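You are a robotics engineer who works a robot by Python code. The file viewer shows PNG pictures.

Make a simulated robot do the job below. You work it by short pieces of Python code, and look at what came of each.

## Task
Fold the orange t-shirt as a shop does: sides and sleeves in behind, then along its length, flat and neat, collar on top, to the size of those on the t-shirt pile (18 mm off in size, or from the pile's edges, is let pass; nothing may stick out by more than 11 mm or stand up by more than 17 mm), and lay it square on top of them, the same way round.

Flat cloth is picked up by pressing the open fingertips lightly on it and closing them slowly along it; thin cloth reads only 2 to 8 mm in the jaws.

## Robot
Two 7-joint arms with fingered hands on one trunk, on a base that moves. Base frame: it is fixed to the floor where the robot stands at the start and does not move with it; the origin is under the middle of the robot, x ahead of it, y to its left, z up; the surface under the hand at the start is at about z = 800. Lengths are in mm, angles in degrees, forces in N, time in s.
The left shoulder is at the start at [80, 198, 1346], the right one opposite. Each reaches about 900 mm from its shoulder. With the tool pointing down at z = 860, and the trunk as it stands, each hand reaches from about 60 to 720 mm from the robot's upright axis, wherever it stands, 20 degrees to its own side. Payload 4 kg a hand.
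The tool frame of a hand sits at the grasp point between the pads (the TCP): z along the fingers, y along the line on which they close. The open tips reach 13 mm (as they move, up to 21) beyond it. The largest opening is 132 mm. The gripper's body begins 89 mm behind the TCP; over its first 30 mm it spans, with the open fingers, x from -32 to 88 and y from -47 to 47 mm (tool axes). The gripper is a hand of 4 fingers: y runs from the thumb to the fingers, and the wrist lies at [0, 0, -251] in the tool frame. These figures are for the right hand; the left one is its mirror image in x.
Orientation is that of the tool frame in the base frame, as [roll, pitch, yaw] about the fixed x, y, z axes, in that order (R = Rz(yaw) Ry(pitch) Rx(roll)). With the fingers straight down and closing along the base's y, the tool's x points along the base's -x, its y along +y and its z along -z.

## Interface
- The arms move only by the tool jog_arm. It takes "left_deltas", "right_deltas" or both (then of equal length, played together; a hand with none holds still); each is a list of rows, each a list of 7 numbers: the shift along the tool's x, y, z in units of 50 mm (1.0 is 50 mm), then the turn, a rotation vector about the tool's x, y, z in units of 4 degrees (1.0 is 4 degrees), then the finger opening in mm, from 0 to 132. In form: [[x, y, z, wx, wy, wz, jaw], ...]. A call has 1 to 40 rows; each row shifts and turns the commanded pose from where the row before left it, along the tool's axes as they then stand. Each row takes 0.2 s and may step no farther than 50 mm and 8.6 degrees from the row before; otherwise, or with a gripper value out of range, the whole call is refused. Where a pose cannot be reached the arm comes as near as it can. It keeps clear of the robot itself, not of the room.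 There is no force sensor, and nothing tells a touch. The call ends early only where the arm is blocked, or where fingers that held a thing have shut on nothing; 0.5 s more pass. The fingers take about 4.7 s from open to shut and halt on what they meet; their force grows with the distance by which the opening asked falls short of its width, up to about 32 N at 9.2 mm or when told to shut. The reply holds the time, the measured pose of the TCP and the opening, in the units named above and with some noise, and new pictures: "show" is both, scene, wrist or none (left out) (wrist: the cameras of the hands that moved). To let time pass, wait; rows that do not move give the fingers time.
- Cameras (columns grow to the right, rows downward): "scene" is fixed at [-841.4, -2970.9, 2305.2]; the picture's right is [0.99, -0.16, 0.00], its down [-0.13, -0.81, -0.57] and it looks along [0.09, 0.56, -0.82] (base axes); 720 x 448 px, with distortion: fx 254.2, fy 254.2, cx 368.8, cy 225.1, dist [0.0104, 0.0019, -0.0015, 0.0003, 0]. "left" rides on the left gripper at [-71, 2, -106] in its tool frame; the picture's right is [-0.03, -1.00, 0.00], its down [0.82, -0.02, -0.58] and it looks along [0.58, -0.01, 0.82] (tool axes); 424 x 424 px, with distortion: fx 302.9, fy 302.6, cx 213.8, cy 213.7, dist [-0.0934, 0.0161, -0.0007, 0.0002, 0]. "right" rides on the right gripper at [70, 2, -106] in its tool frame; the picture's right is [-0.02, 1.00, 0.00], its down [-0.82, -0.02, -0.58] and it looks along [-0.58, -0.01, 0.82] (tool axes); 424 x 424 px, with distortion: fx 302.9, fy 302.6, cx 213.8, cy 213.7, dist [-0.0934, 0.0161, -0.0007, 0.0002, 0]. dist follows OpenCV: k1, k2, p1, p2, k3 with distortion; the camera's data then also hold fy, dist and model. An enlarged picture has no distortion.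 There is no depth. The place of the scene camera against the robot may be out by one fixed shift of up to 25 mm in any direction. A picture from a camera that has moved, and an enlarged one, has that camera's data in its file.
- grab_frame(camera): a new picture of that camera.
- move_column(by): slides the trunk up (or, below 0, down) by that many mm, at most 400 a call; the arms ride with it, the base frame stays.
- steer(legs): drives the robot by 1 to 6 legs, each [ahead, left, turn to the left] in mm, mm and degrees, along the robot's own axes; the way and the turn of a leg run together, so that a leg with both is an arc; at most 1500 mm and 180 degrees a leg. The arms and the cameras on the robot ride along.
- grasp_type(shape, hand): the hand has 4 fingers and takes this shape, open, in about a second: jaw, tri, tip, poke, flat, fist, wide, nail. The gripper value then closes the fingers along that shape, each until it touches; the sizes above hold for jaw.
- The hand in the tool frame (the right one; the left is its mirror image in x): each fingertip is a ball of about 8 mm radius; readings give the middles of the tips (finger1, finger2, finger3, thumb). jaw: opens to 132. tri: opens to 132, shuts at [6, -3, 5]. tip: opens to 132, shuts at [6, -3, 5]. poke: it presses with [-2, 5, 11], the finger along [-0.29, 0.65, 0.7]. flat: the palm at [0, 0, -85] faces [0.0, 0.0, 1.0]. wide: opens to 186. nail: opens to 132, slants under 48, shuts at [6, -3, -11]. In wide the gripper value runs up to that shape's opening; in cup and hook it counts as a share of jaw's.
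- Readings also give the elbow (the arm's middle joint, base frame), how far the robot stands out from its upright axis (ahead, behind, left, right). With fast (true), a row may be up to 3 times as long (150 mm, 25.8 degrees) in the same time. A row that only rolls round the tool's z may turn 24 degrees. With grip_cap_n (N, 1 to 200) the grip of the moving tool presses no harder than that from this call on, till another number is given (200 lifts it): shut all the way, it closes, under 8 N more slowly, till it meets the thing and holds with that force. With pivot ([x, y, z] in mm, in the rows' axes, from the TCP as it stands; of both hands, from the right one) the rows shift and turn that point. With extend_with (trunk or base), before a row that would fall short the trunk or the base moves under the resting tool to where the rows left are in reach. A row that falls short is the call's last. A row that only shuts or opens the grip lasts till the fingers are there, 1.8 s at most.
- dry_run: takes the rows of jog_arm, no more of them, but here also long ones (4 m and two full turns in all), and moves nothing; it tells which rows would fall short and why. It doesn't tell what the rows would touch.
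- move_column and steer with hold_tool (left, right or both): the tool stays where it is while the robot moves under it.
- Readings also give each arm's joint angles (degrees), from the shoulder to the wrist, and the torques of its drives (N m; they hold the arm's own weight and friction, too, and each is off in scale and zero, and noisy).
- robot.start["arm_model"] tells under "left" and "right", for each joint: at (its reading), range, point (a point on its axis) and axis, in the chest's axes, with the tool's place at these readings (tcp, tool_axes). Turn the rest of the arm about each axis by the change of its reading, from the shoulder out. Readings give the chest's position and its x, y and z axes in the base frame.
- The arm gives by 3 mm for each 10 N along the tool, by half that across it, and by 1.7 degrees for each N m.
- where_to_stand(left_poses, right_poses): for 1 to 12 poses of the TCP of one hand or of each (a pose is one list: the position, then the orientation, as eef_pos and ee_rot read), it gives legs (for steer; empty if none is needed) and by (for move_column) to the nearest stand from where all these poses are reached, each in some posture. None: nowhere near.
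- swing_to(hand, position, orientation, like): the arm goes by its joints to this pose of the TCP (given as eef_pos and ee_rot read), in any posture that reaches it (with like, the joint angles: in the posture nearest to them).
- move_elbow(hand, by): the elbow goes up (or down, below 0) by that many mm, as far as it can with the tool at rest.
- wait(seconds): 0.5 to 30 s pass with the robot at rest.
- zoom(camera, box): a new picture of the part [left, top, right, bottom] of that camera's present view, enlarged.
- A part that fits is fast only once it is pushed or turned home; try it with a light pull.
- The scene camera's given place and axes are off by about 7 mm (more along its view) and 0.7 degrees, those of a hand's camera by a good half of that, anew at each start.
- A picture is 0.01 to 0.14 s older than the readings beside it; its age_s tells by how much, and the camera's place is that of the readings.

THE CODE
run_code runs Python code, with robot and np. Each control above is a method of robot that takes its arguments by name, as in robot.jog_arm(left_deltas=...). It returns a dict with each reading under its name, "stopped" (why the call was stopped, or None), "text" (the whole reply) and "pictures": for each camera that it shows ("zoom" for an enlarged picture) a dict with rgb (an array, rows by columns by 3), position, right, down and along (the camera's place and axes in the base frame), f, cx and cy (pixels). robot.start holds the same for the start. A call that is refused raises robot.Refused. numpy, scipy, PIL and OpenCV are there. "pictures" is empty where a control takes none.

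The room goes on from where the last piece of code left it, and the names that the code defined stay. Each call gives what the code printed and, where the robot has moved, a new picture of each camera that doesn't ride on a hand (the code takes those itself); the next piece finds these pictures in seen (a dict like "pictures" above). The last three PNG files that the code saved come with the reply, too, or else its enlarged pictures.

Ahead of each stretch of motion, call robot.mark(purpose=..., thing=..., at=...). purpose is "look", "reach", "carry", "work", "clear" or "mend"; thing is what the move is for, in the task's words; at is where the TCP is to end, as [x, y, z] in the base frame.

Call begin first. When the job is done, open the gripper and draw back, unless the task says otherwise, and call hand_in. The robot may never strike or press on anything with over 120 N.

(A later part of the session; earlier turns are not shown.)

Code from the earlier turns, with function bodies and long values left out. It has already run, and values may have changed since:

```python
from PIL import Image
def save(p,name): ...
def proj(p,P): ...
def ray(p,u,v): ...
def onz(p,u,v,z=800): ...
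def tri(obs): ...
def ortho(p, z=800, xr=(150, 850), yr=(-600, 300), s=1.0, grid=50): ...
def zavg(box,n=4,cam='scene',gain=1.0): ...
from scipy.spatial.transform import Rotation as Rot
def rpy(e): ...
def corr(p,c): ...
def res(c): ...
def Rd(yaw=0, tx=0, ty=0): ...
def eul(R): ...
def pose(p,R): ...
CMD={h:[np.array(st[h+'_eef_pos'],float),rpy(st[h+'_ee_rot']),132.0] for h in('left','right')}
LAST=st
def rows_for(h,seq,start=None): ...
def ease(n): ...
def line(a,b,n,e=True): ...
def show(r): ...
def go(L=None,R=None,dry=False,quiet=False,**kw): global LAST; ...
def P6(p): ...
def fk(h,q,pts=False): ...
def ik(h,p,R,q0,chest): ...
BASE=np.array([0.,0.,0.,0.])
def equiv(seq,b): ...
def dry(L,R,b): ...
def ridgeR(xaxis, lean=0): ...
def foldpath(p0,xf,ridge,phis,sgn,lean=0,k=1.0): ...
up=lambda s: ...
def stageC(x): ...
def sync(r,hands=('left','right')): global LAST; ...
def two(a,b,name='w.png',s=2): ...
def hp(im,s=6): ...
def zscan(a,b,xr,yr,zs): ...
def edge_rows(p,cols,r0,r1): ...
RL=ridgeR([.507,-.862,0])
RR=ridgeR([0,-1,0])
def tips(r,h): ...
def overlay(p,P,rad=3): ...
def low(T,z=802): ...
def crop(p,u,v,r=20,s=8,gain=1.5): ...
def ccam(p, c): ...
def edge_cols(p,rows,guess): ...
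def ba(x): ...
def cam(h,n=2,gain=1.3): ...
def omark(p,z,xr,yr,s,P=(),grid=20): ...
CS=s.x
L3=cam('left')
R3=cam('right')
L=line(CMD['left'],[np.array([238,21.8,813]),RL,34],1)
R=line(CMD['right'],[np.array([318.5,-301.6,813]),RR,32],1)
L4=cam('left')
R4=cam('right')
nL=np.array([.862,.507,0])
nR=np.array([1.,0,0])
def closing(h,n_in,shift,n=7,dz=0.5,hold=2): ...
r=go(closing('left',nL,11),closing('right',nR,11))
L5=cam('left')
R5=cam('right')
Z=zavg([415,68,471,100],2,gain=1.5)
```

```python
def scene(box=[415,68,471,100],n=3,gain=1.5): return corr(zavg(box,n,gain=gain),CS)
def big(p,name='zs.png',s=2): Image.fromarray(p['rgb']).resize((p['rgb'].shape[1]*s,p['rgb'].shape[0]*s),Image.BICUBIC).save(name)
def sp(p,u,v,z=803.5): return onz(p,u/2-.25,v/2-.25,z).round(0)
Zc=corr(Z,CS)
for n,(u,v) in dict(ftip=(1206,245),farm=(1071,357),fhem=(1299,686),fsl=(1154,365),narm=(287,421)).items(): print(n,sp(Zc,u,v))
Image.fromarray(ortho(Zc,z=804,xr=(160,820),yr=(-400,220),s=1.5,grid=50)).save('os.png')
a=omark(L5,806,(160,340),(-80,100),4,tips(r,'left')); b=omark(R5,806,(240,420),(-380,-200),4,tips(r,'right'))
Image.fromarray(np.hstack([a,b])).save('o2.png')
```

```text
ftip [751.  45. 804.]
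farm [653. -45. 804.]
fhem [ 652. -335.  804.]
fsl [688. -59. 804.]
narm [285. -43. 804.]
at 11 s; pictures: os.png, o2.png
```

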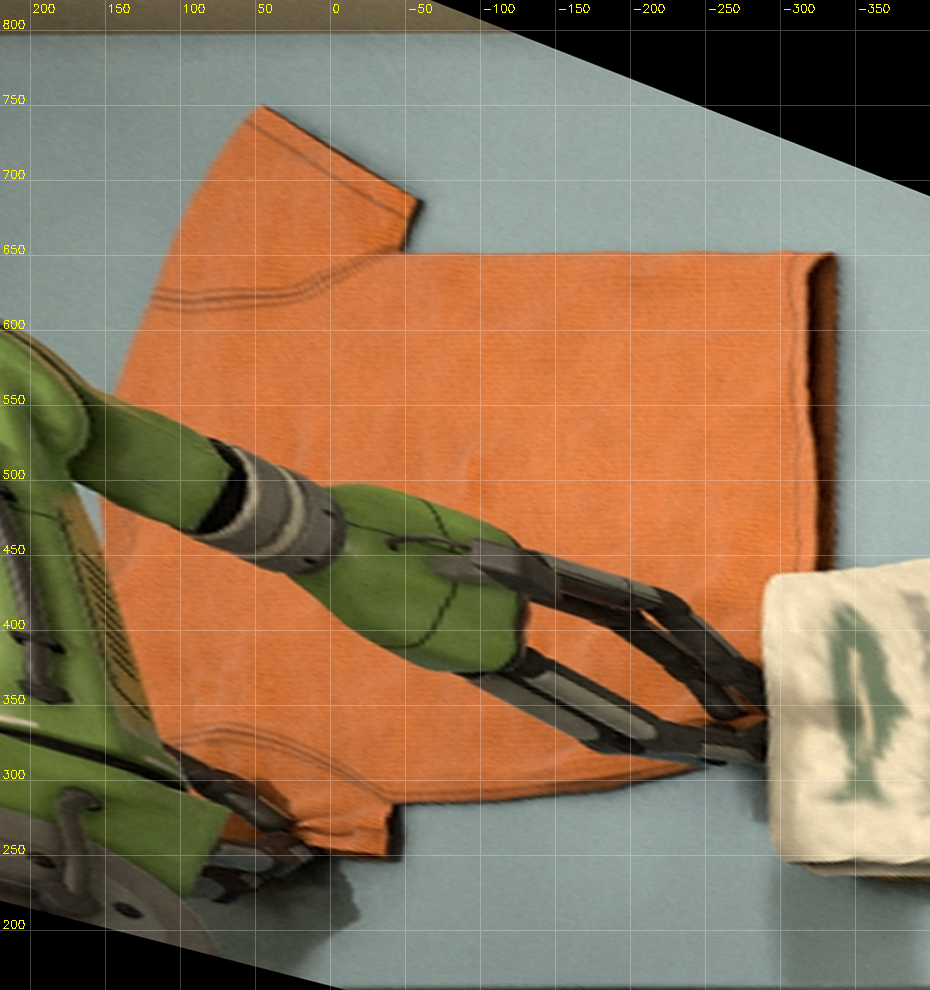

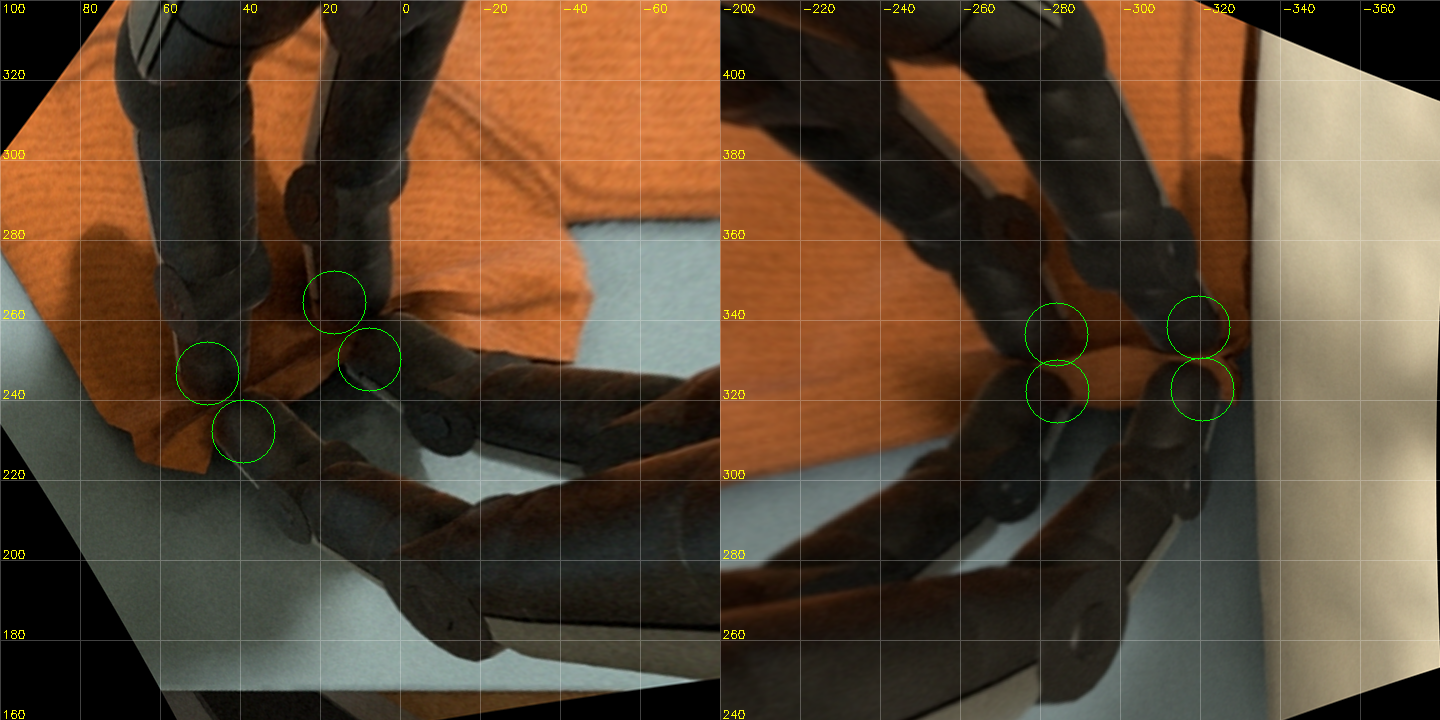

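```python
def arc(h,pe,b,ridge,sgn,n=14,lean=0,kz=0.7):
    p0=CMD[h][0].copy(); pe=np.array(pe,float); out=[]
    for t in ease(n):
        ph=np.pi*t; u=(1-np.cos(ph))/2
        p=p0+(pe-p0)*u; p[2]=p0[2]+(pe[2]-p0[2])*t+b*np.sin(ph)
        rd=Rot.from_euler('y',sgn*ph).as_matrix()@np.array(ridge,float); rd[2]*=kz
        out.append([p,ridgeR(rd,lean*t),0])
    return out
def maxstep(h,s):
    a=np.array(rows_for(h,s)); return np.linalg.norm(a[:,:3],axis=1).max()*50,np.linalg.norm(a[:,3:6],axis=1).max()*4
L=arc('left',[488,28,830],97,[.507,-.862,0],1,16); R=arc('right',[405,-302,829],30,[0,-1,0],1,16)
print(maxstep('left',L),maxstep('right',R)); d=dry(L,R,BASE); print(d)
if d.startswith('every'):
    r=go(L,R)
    L6=cam('left'); R6=cam('right'); two(L6,R6)
    Z=scene(); big(Z)
```

```text
(np.float64(30.23298593025287), np.float64(8.36667022601983)) (np.float64(9.64125026874772), np.float64(0.0))
every row is in reach
t 14.6 stopped None
left pos [489.9, 27.8, 830.9] cmd [488.  28. 830.] rot [-179.7, 0.0, -120.4] grip 13.5
   tips [[-18.3, 5.9, 1.1], [18.3, 7.6, 2.3], [18.1, -8.6, 1.9], [-19.8, -8.6, 2.2]] 
   q [-7.4, -28.4, 54.1, 74.3, 137.0, 123.8, -66.1] tau [0.65, 5.2, 8.34, 8.46, 0.0, -0.08, 0.0]
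right pos [406.2, -301.9, 829.4] cmd [ 405. -302.  829.] rot [179.9, -0.2, -89.9] grip 13.5
   tips [[18.7, 6.4, 1.2], [-17.6, 6.7, 1.7], [-17.8, -7.6, 2.5], [17.6, -9.3, 1.1]] 
   q [-5.3, -38.9, 43.0, 97.9, 134.3, 127.7, -40.4] tau [0.29, 2.72, 7.56, 7.58, 0.06, -0.08, 0.01]
chest [79.6, -126.5, 1348.6] base [77.2, -125.4, 0.3]
at 15 s; pictures: scene, w.png, zs.png
```

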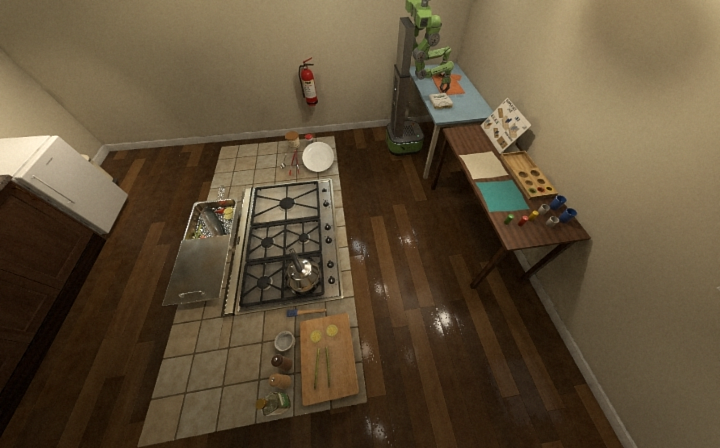

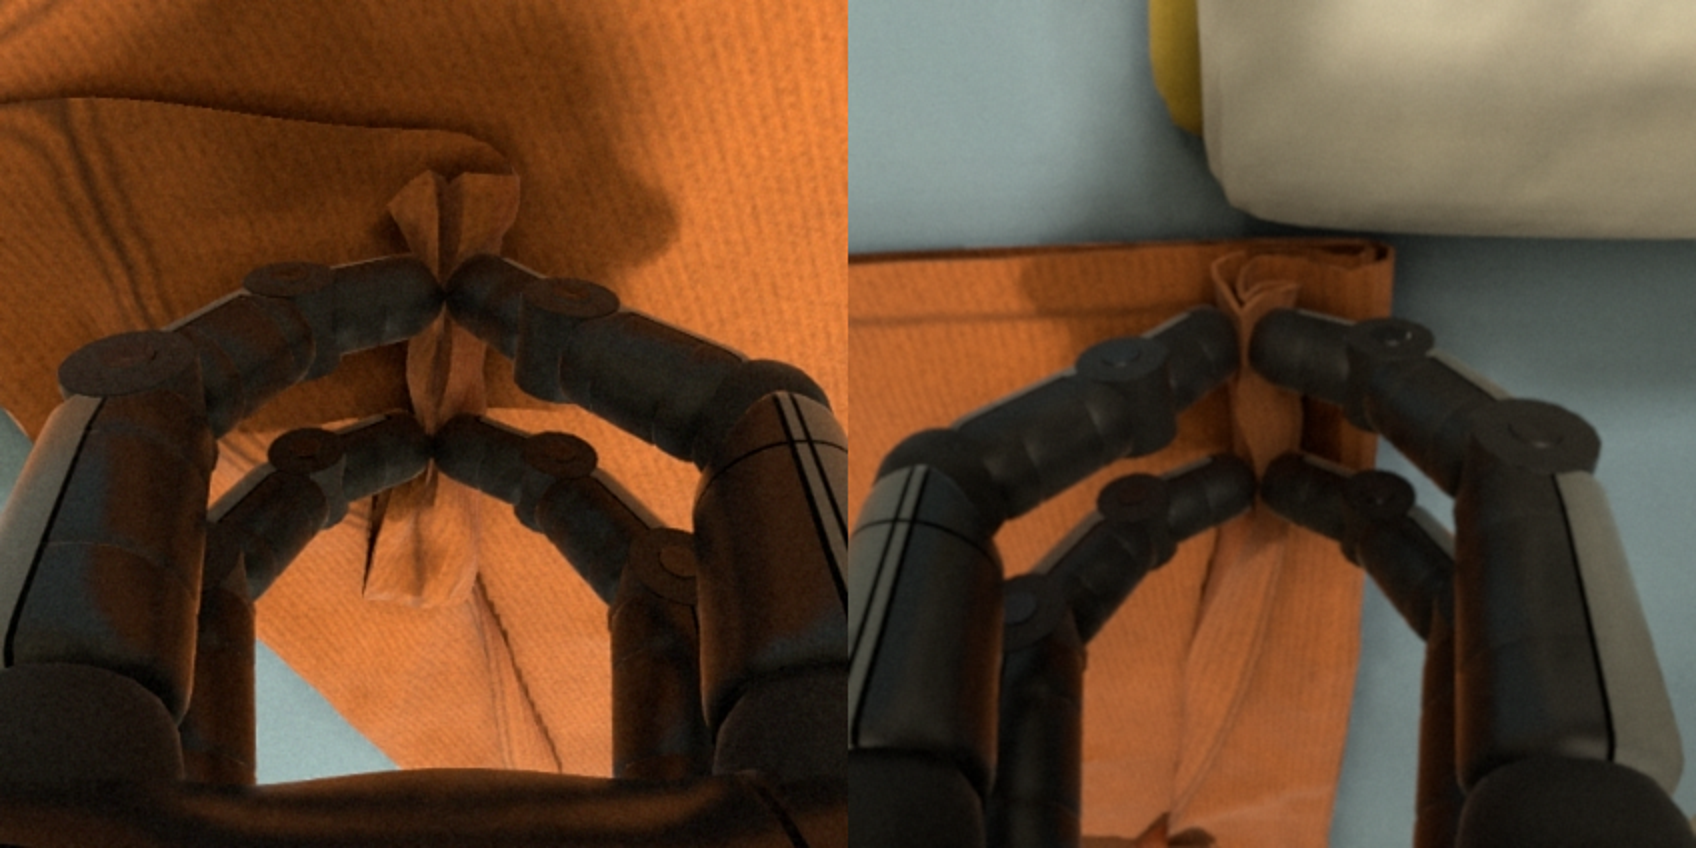

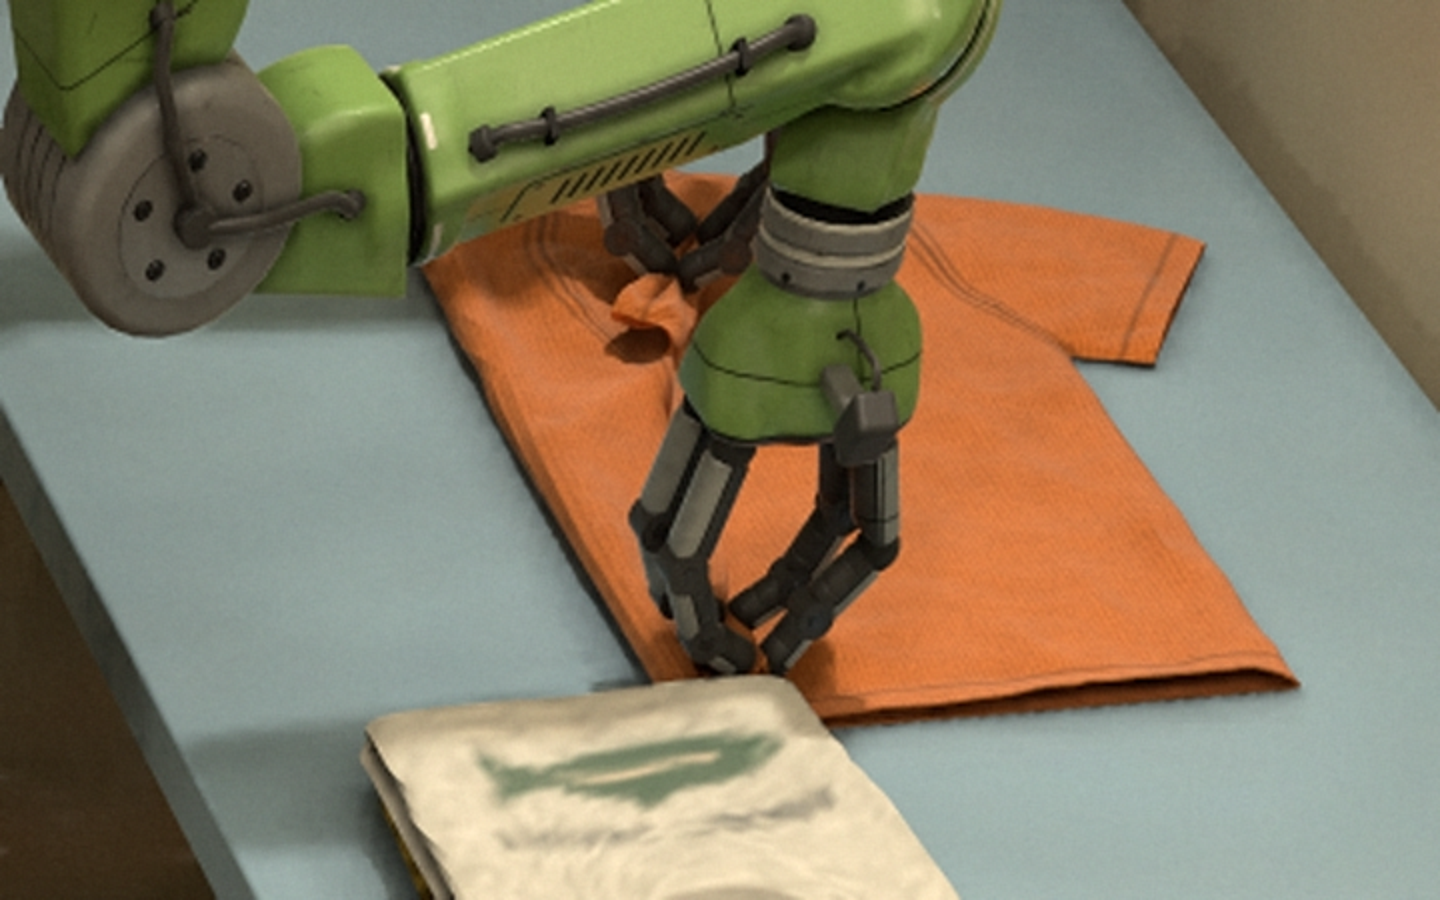

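```python
Image.fromarray(ortho(Z,z=806,xr=(300,780),yr=(-400,220),s=1.8,grid=20)).save('os.png')
a=omark(L6,807,(320,600),(-120,160),3,tips(r,'left')); b=omark(R6,807,(300,580),(-380,-100),3,tips(r,'right'))
Image.fromarray(np.hstack([a,b])).save('o2.png')
for u,v in [(1392,250),(1390,320),(1362,620),(1330,840)]: print(onz(R6,(u-848)/2,v/2,807).round(1))
for u,v in [(3,412),(30,440),(258,638),(398,768)]: print(onz(L6,u/2,v/2,807).round(1))
```

```text
[ 375.3 -332.   807. ]
[ 374.4 -315.2  807. ]
[ 373.9 -203.7  807. ]
[377.6  -5.  807. ]
[375.7  64.9 807. ]
[374.7  54.4 807. ]
[374.9 -49.1 807. ]
[ 366.7 -163.3  807. ]
at 15 s; pictures: os.png, o2.png
```

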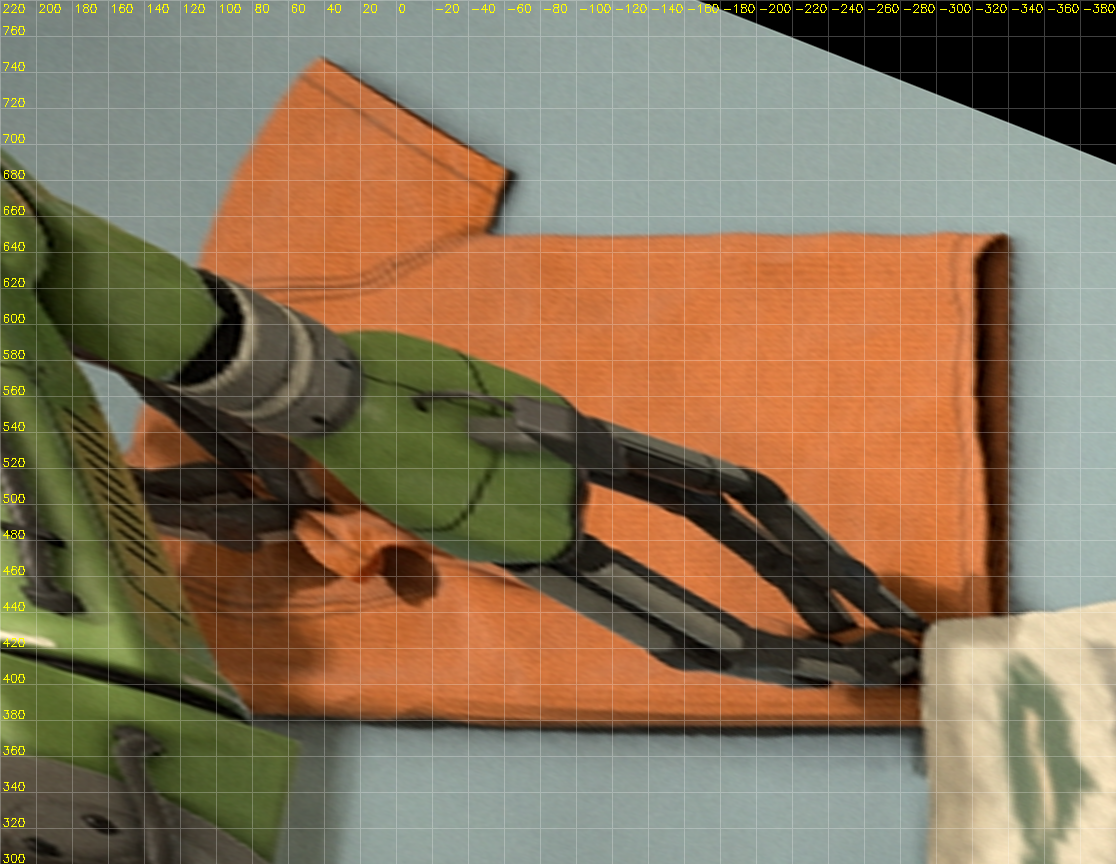

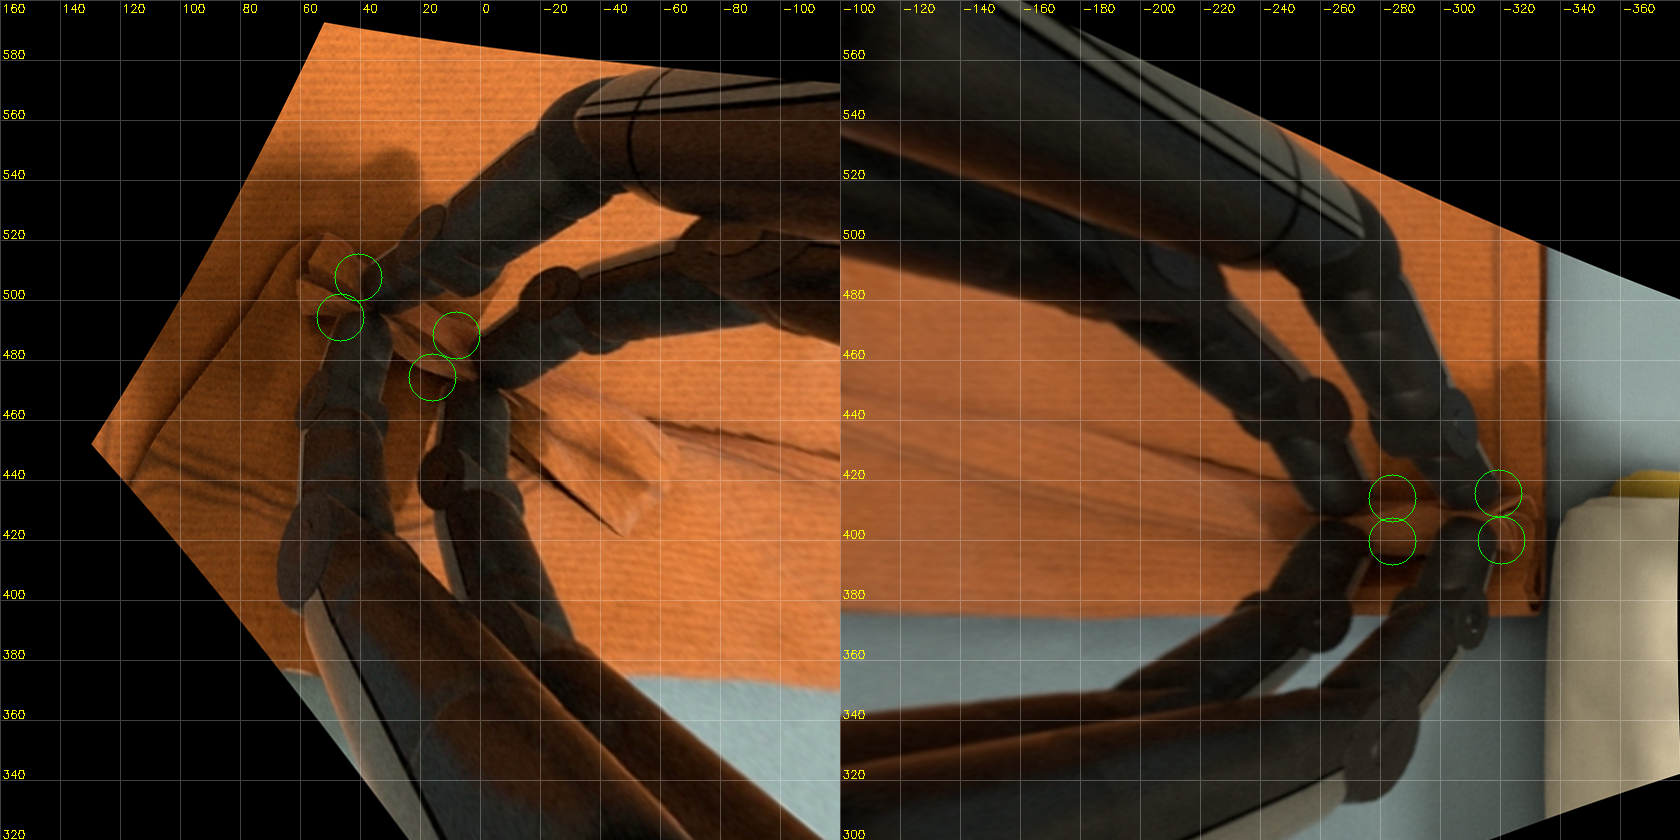

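```python
robot.mark(purpose='clear',thing='orange t-shirt: let go of the near side, brushing its edge flat',at=[545,-8,850])
def release(h,nout,back,z,gopen=36,sweep=62,rise=22):
    p,R,g=CMD[h]; nout=np.array(nout,float)
    p1=p+np.array(back,float); p1[2]=z
    s=line(CMD[h],[p1,R,0],2)
    d=[2,6,12,20,29,38,48,58,68,78]; gg=[6,12,18,24,30,gopen,gopen,gopen,gopen,gopen]; zz=[0,0,0,0,0,0,0,1,8,rise]
    return s+[[p1+nout*a*sweep/62+[0,0,c],R,b] for a,b,c in zip(d,gg,zz)]
L=release('left',[.862,-.507,0],[-8,0,0],826); R=release('right',[1,0,0],[-4,0,0],826)
r=go(L,R)
L7=cam('left'); R7=cam('right'); two(L7,R7)
Z=scene(); big(Z)
```

```text
t 18.2 stopped None
left pos [548.7, -11.7, 849.0] cmd [547.2 -11.5 848. ] rot [-179.8, 0.0, -120.4] grip 37.2
   tips [[-17.5, 26.3, 5.0], [17.5, 26.0, 4.5], [17.7, -26.0, 4.6], [-18.7, -26.3, 5.7]] 
   q [-12.0, -14.3, 52.2, 63.6, 135.3, 126.4, -63.2] tau [0.17, 8.24, 9.62, 8.22, -0.11, -0.01, -0.04]
right pos [480.4, -302.2, 847.6] cmd [ 479. -302.  848.] rot [179.9, -0.2, -89.9] grip 34.5
   tips [[17.5, 25.5, 5.8], [-18.1, 26.2, 5.0], [-18.5, -26.0, 6.2], [18.6, -26.1, 5.6]] 
   q [-4.1, -26.1, 46.3, 85.4, 130.3, 133.7, -45.6] tau [0.36, 5.65, 9.56, 7.02, -0.04, -0.04, -0.08]
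chest [80.5, -126.7, 1348.5] base [77.2, -125.4, 0.3]
at 18 s; pictures: scene, w.png, zs.png
```

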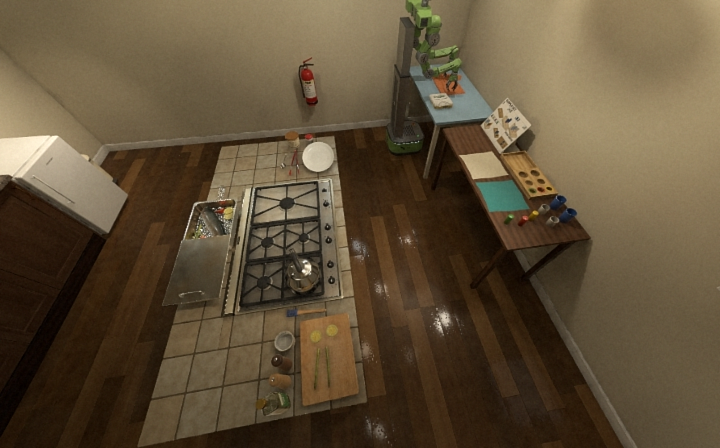

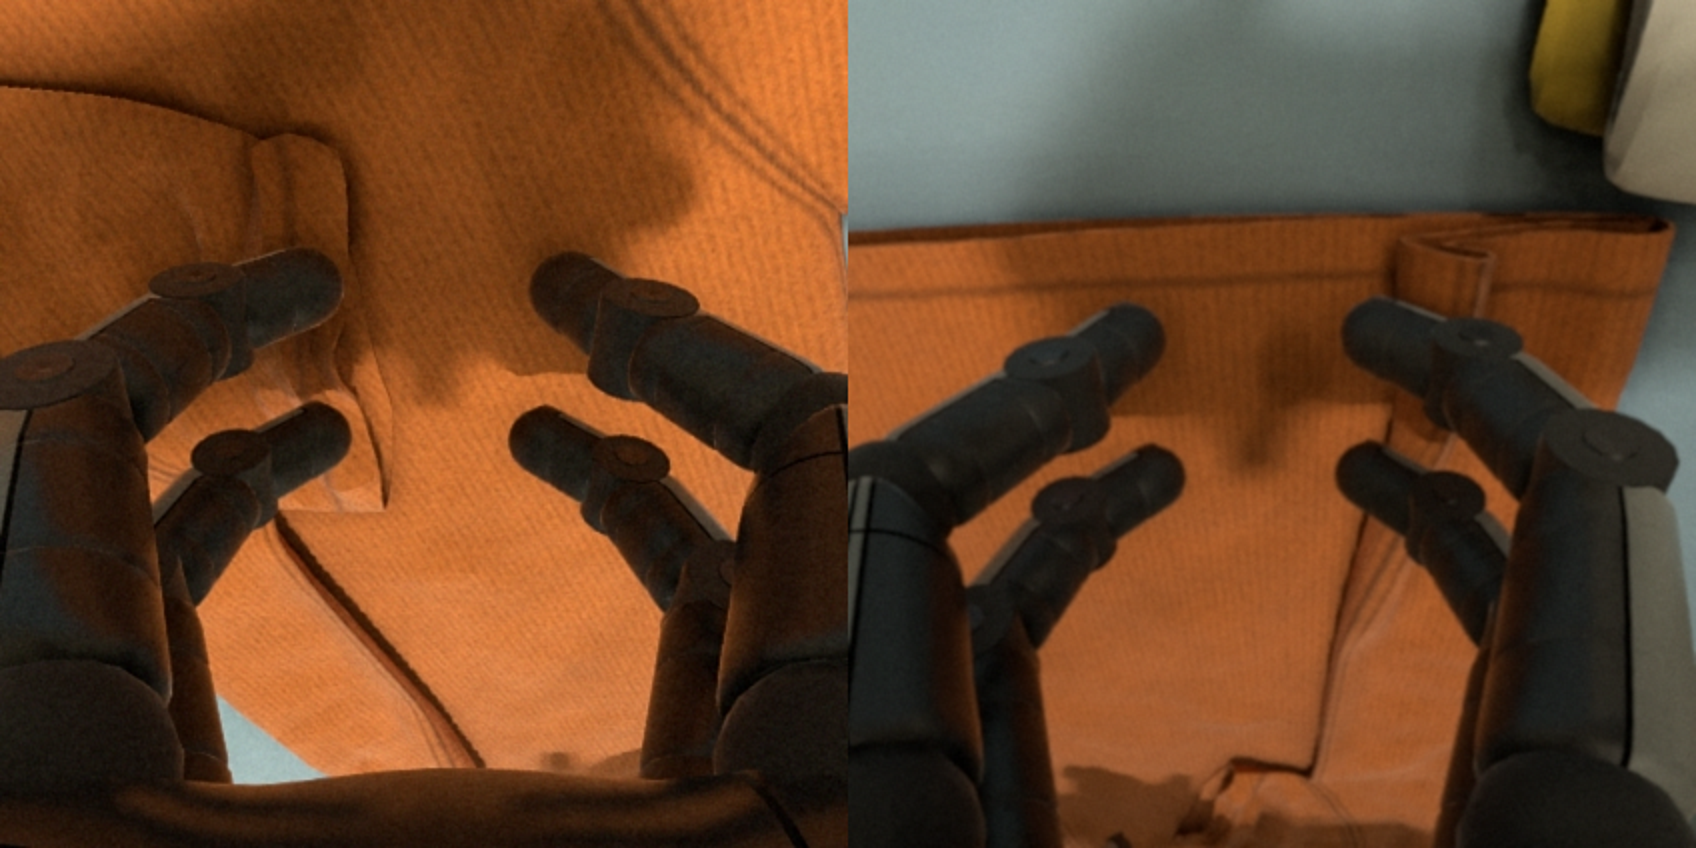

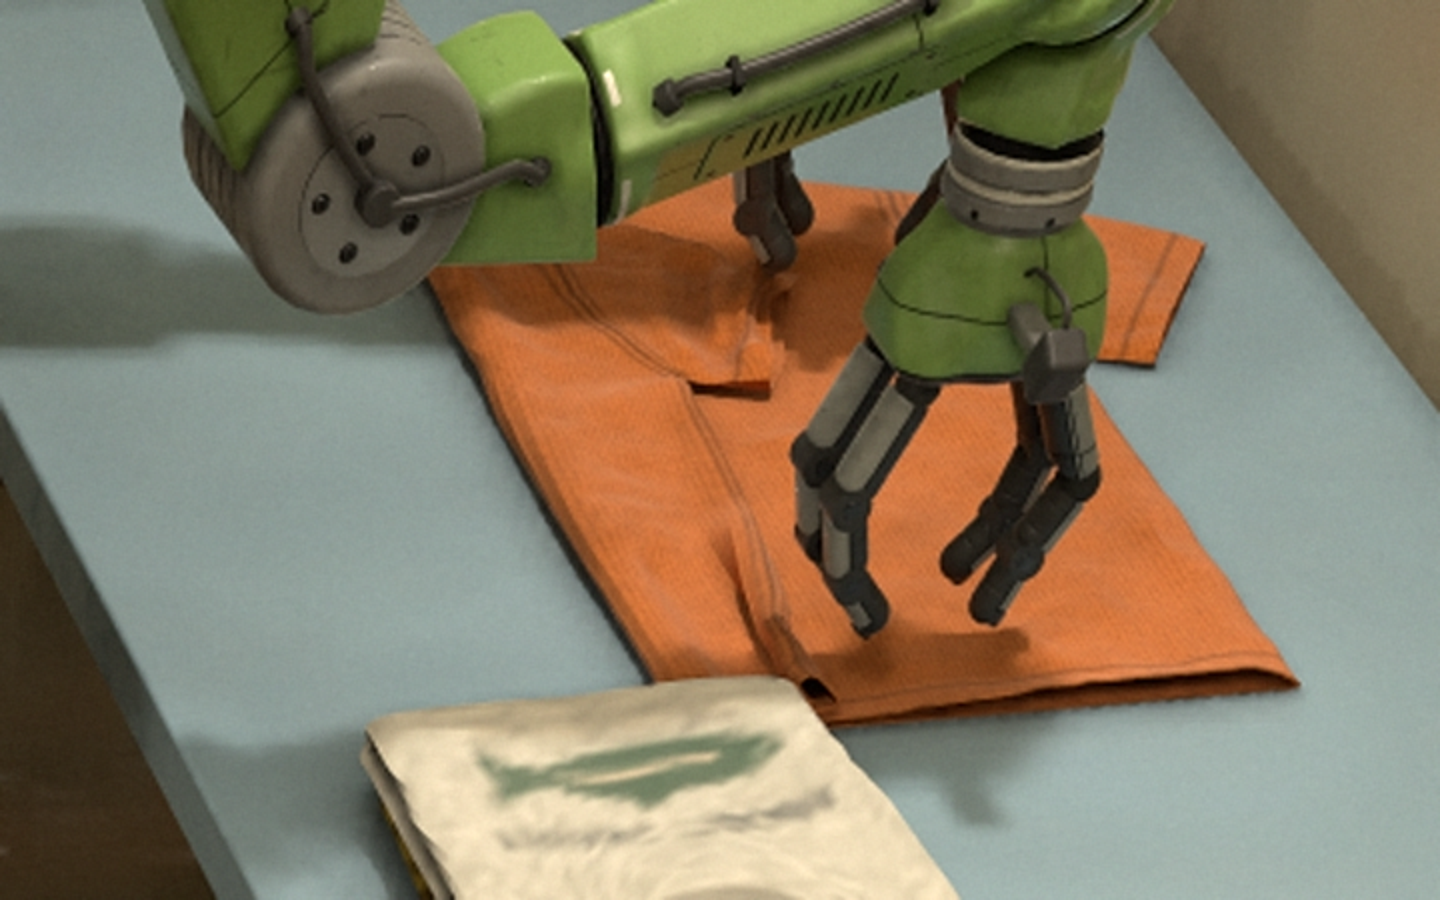

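```python
a=zavg([250,90,424,264],2,cam='right',gain=1.6); b=zavg([60,40,290,270],2,cam='left',gain=1.6); two(b,a)
Z2=scene([428,74,452,98],4); big(Z2)
a=omark(L7,808,(340,620),(-160,120),3,tips(r,'left')); b=omark(R7,808,(340,620),(-380,-100),3,tips(r,'right'))
Image.fromarray(np.hstack([a,b])).save('o2.png')
```

```text
at 18 s; pictures: w.png, zs.png, o2.png
```

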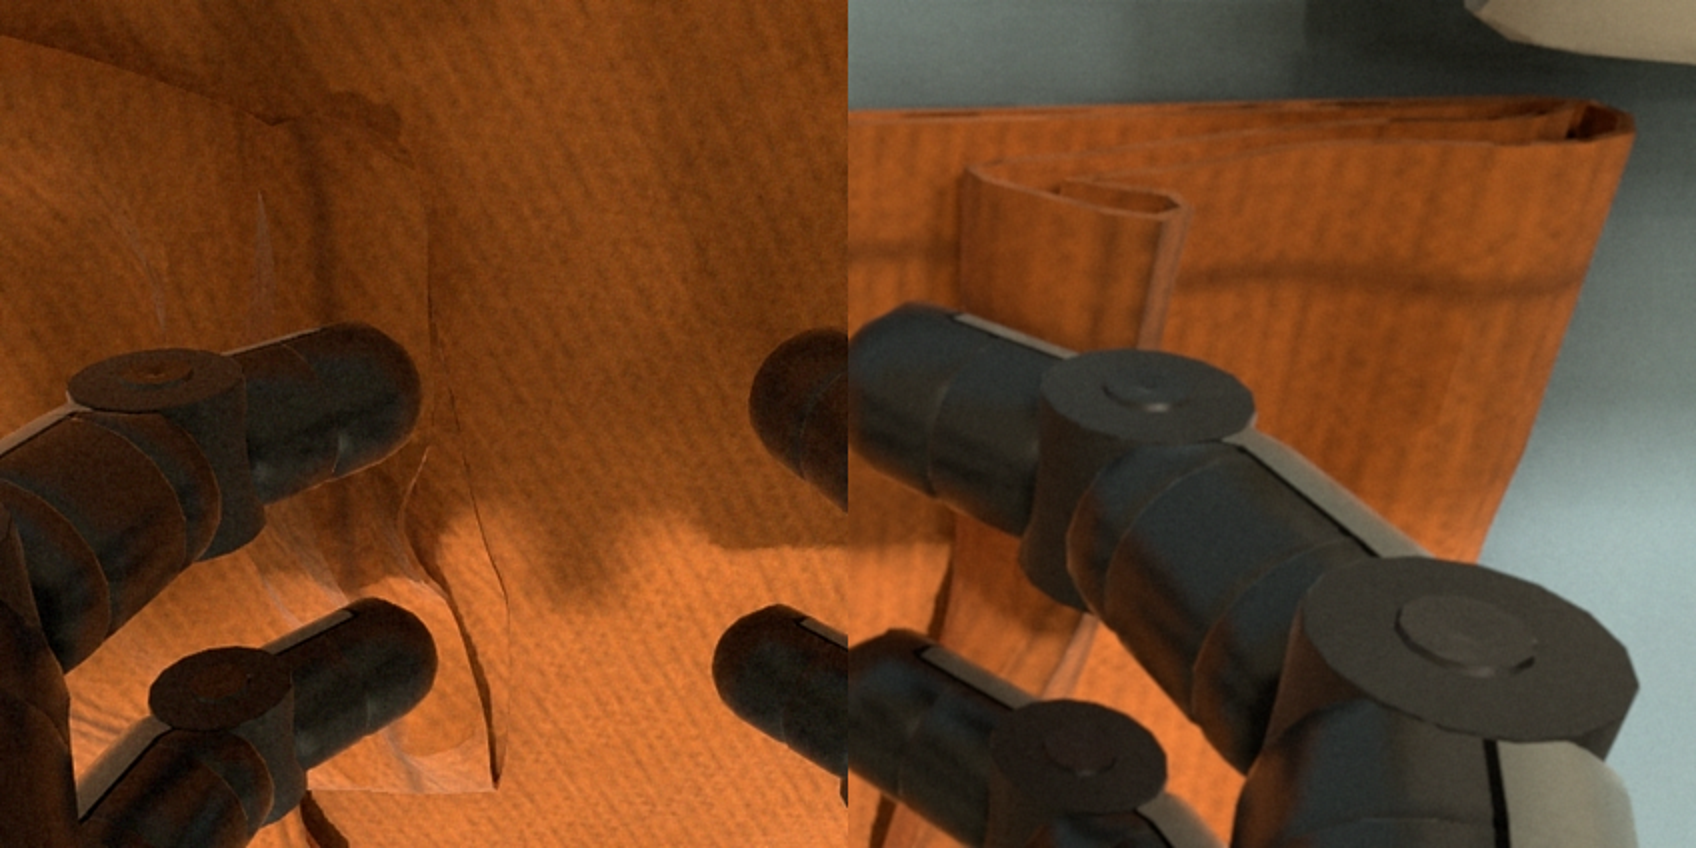

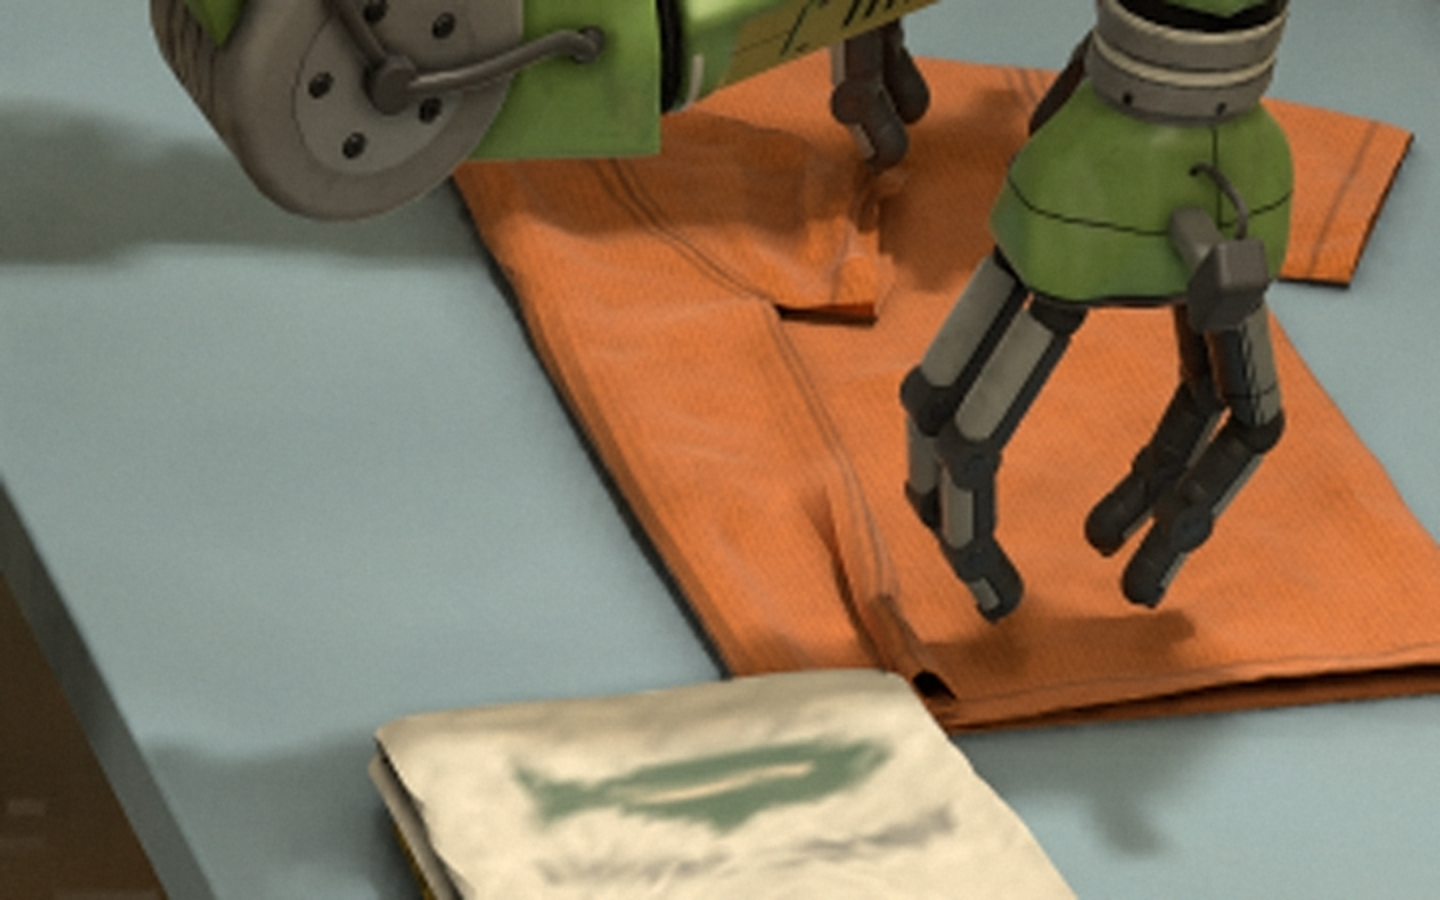

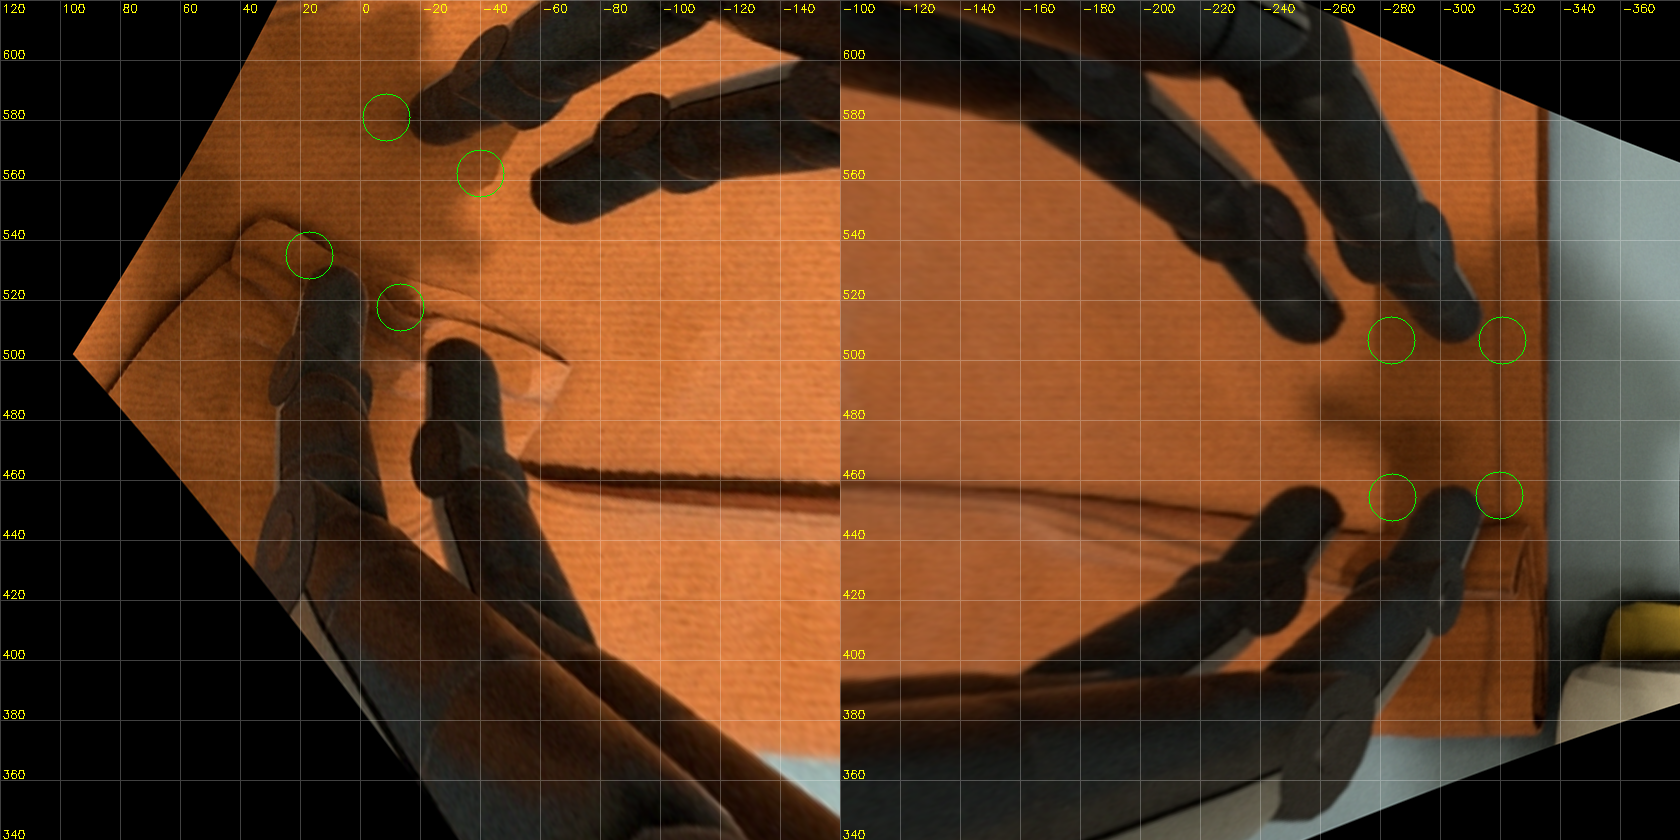

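```python
from scipy.interpolate import PchipInterpolator
def spline(h,way,n):
    # way: list of (t, pos, R, grip), t in 0..1
    T=[0]+[w[0] for w in way]; P=np.array([CMD[h][0]]+[w[1] for w in way],float); G=[CMD[h][2]]+[w[3] for w in way]
    R0=CMD[h][1]; V=np.array([np.zeros(3)]+[Rot.from_matrix(R0.T@w[2]).as_rotvec() for w in way])
    t=np.arange(1,n+1)/n
    p=PchipInterpolator(T,P)(t); v=PchipInterpolator(T,V)(t); g=np.interp(t,T,G)
    return [[p[i],R0@Rot.from_rotvec(v[i]).as_matrix(),float(g[i])] for i in range(n)]
def resync():
    for h in('left','right'): CMD[h][0]=np.array(LAST[h+'_eef_pos'],float)
resync()
robot.mark(purpose='mend',thing='orange t-shirt: brush out the pleat at the hem of the near flap',at=[500,-300,845])
RLf=ridgeR([-.518,-.855,0])
R=spline('right',[(.2,[440,-300,842],RR,36),(.36,[434,-300,822],RR,36),(.85,[492,-300,821],RR,36),(1,[510,-300,842],RR,36)],15)
L=spline('left',[(.5,[640,8,858],RLf,34),(1,[709,24,842],RLf,34)],15)
d=dry(L,R,BASE); print(d)
if d.startswith('every'):
    r=go(L,R)
    L8=cam('left'); R8=cam('right'); two(L8,R8)
    Z=scene(); big(Z)
```

```text
every row is in reach
t 21.8 stopped None
left pos [707.8, 24.1, 842.2] cmd [709.  24. 842.] rot [-179.9, -0.1, -120.9] grip 35.7
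   tips [[-17.9, 24.5, 5.0], [18.2, 24.9, 5.2], [17.7, -25.1, 5.2], [-19.0, -24.5, 4.7]] 
   q [-4.9, 30.8, 24.6, 33.1, 145.9, 107.2, -60.2] tau [-0.53, 15.14, 10.24, 8.54, -0.01, -0.16, 0.01]
right pos [509.3, -299.9, 842.0] cmd [ 510. -300.  842.] rot [179.9, -0.2, -89.9] grip 34.5
   tips [[17.5, 25.5, 5.8], [-18.1, 26.2, 5.0], [-18.5, -26.0, 6.2], [18.6, -26.1, 5.6]] 
   q [-4.1, -19.6, 43.8, 80.5, 131.4, 132.1, -44.4] tau [0.24, 7.92, 10.0, 6.55, -0.12, 0.11, -0.09]
chest [81.3, -126.7, 1348.5] base [77.2, -125.4, 0.3]
at 22 s; pictures: scene, w.png, zs.png
```

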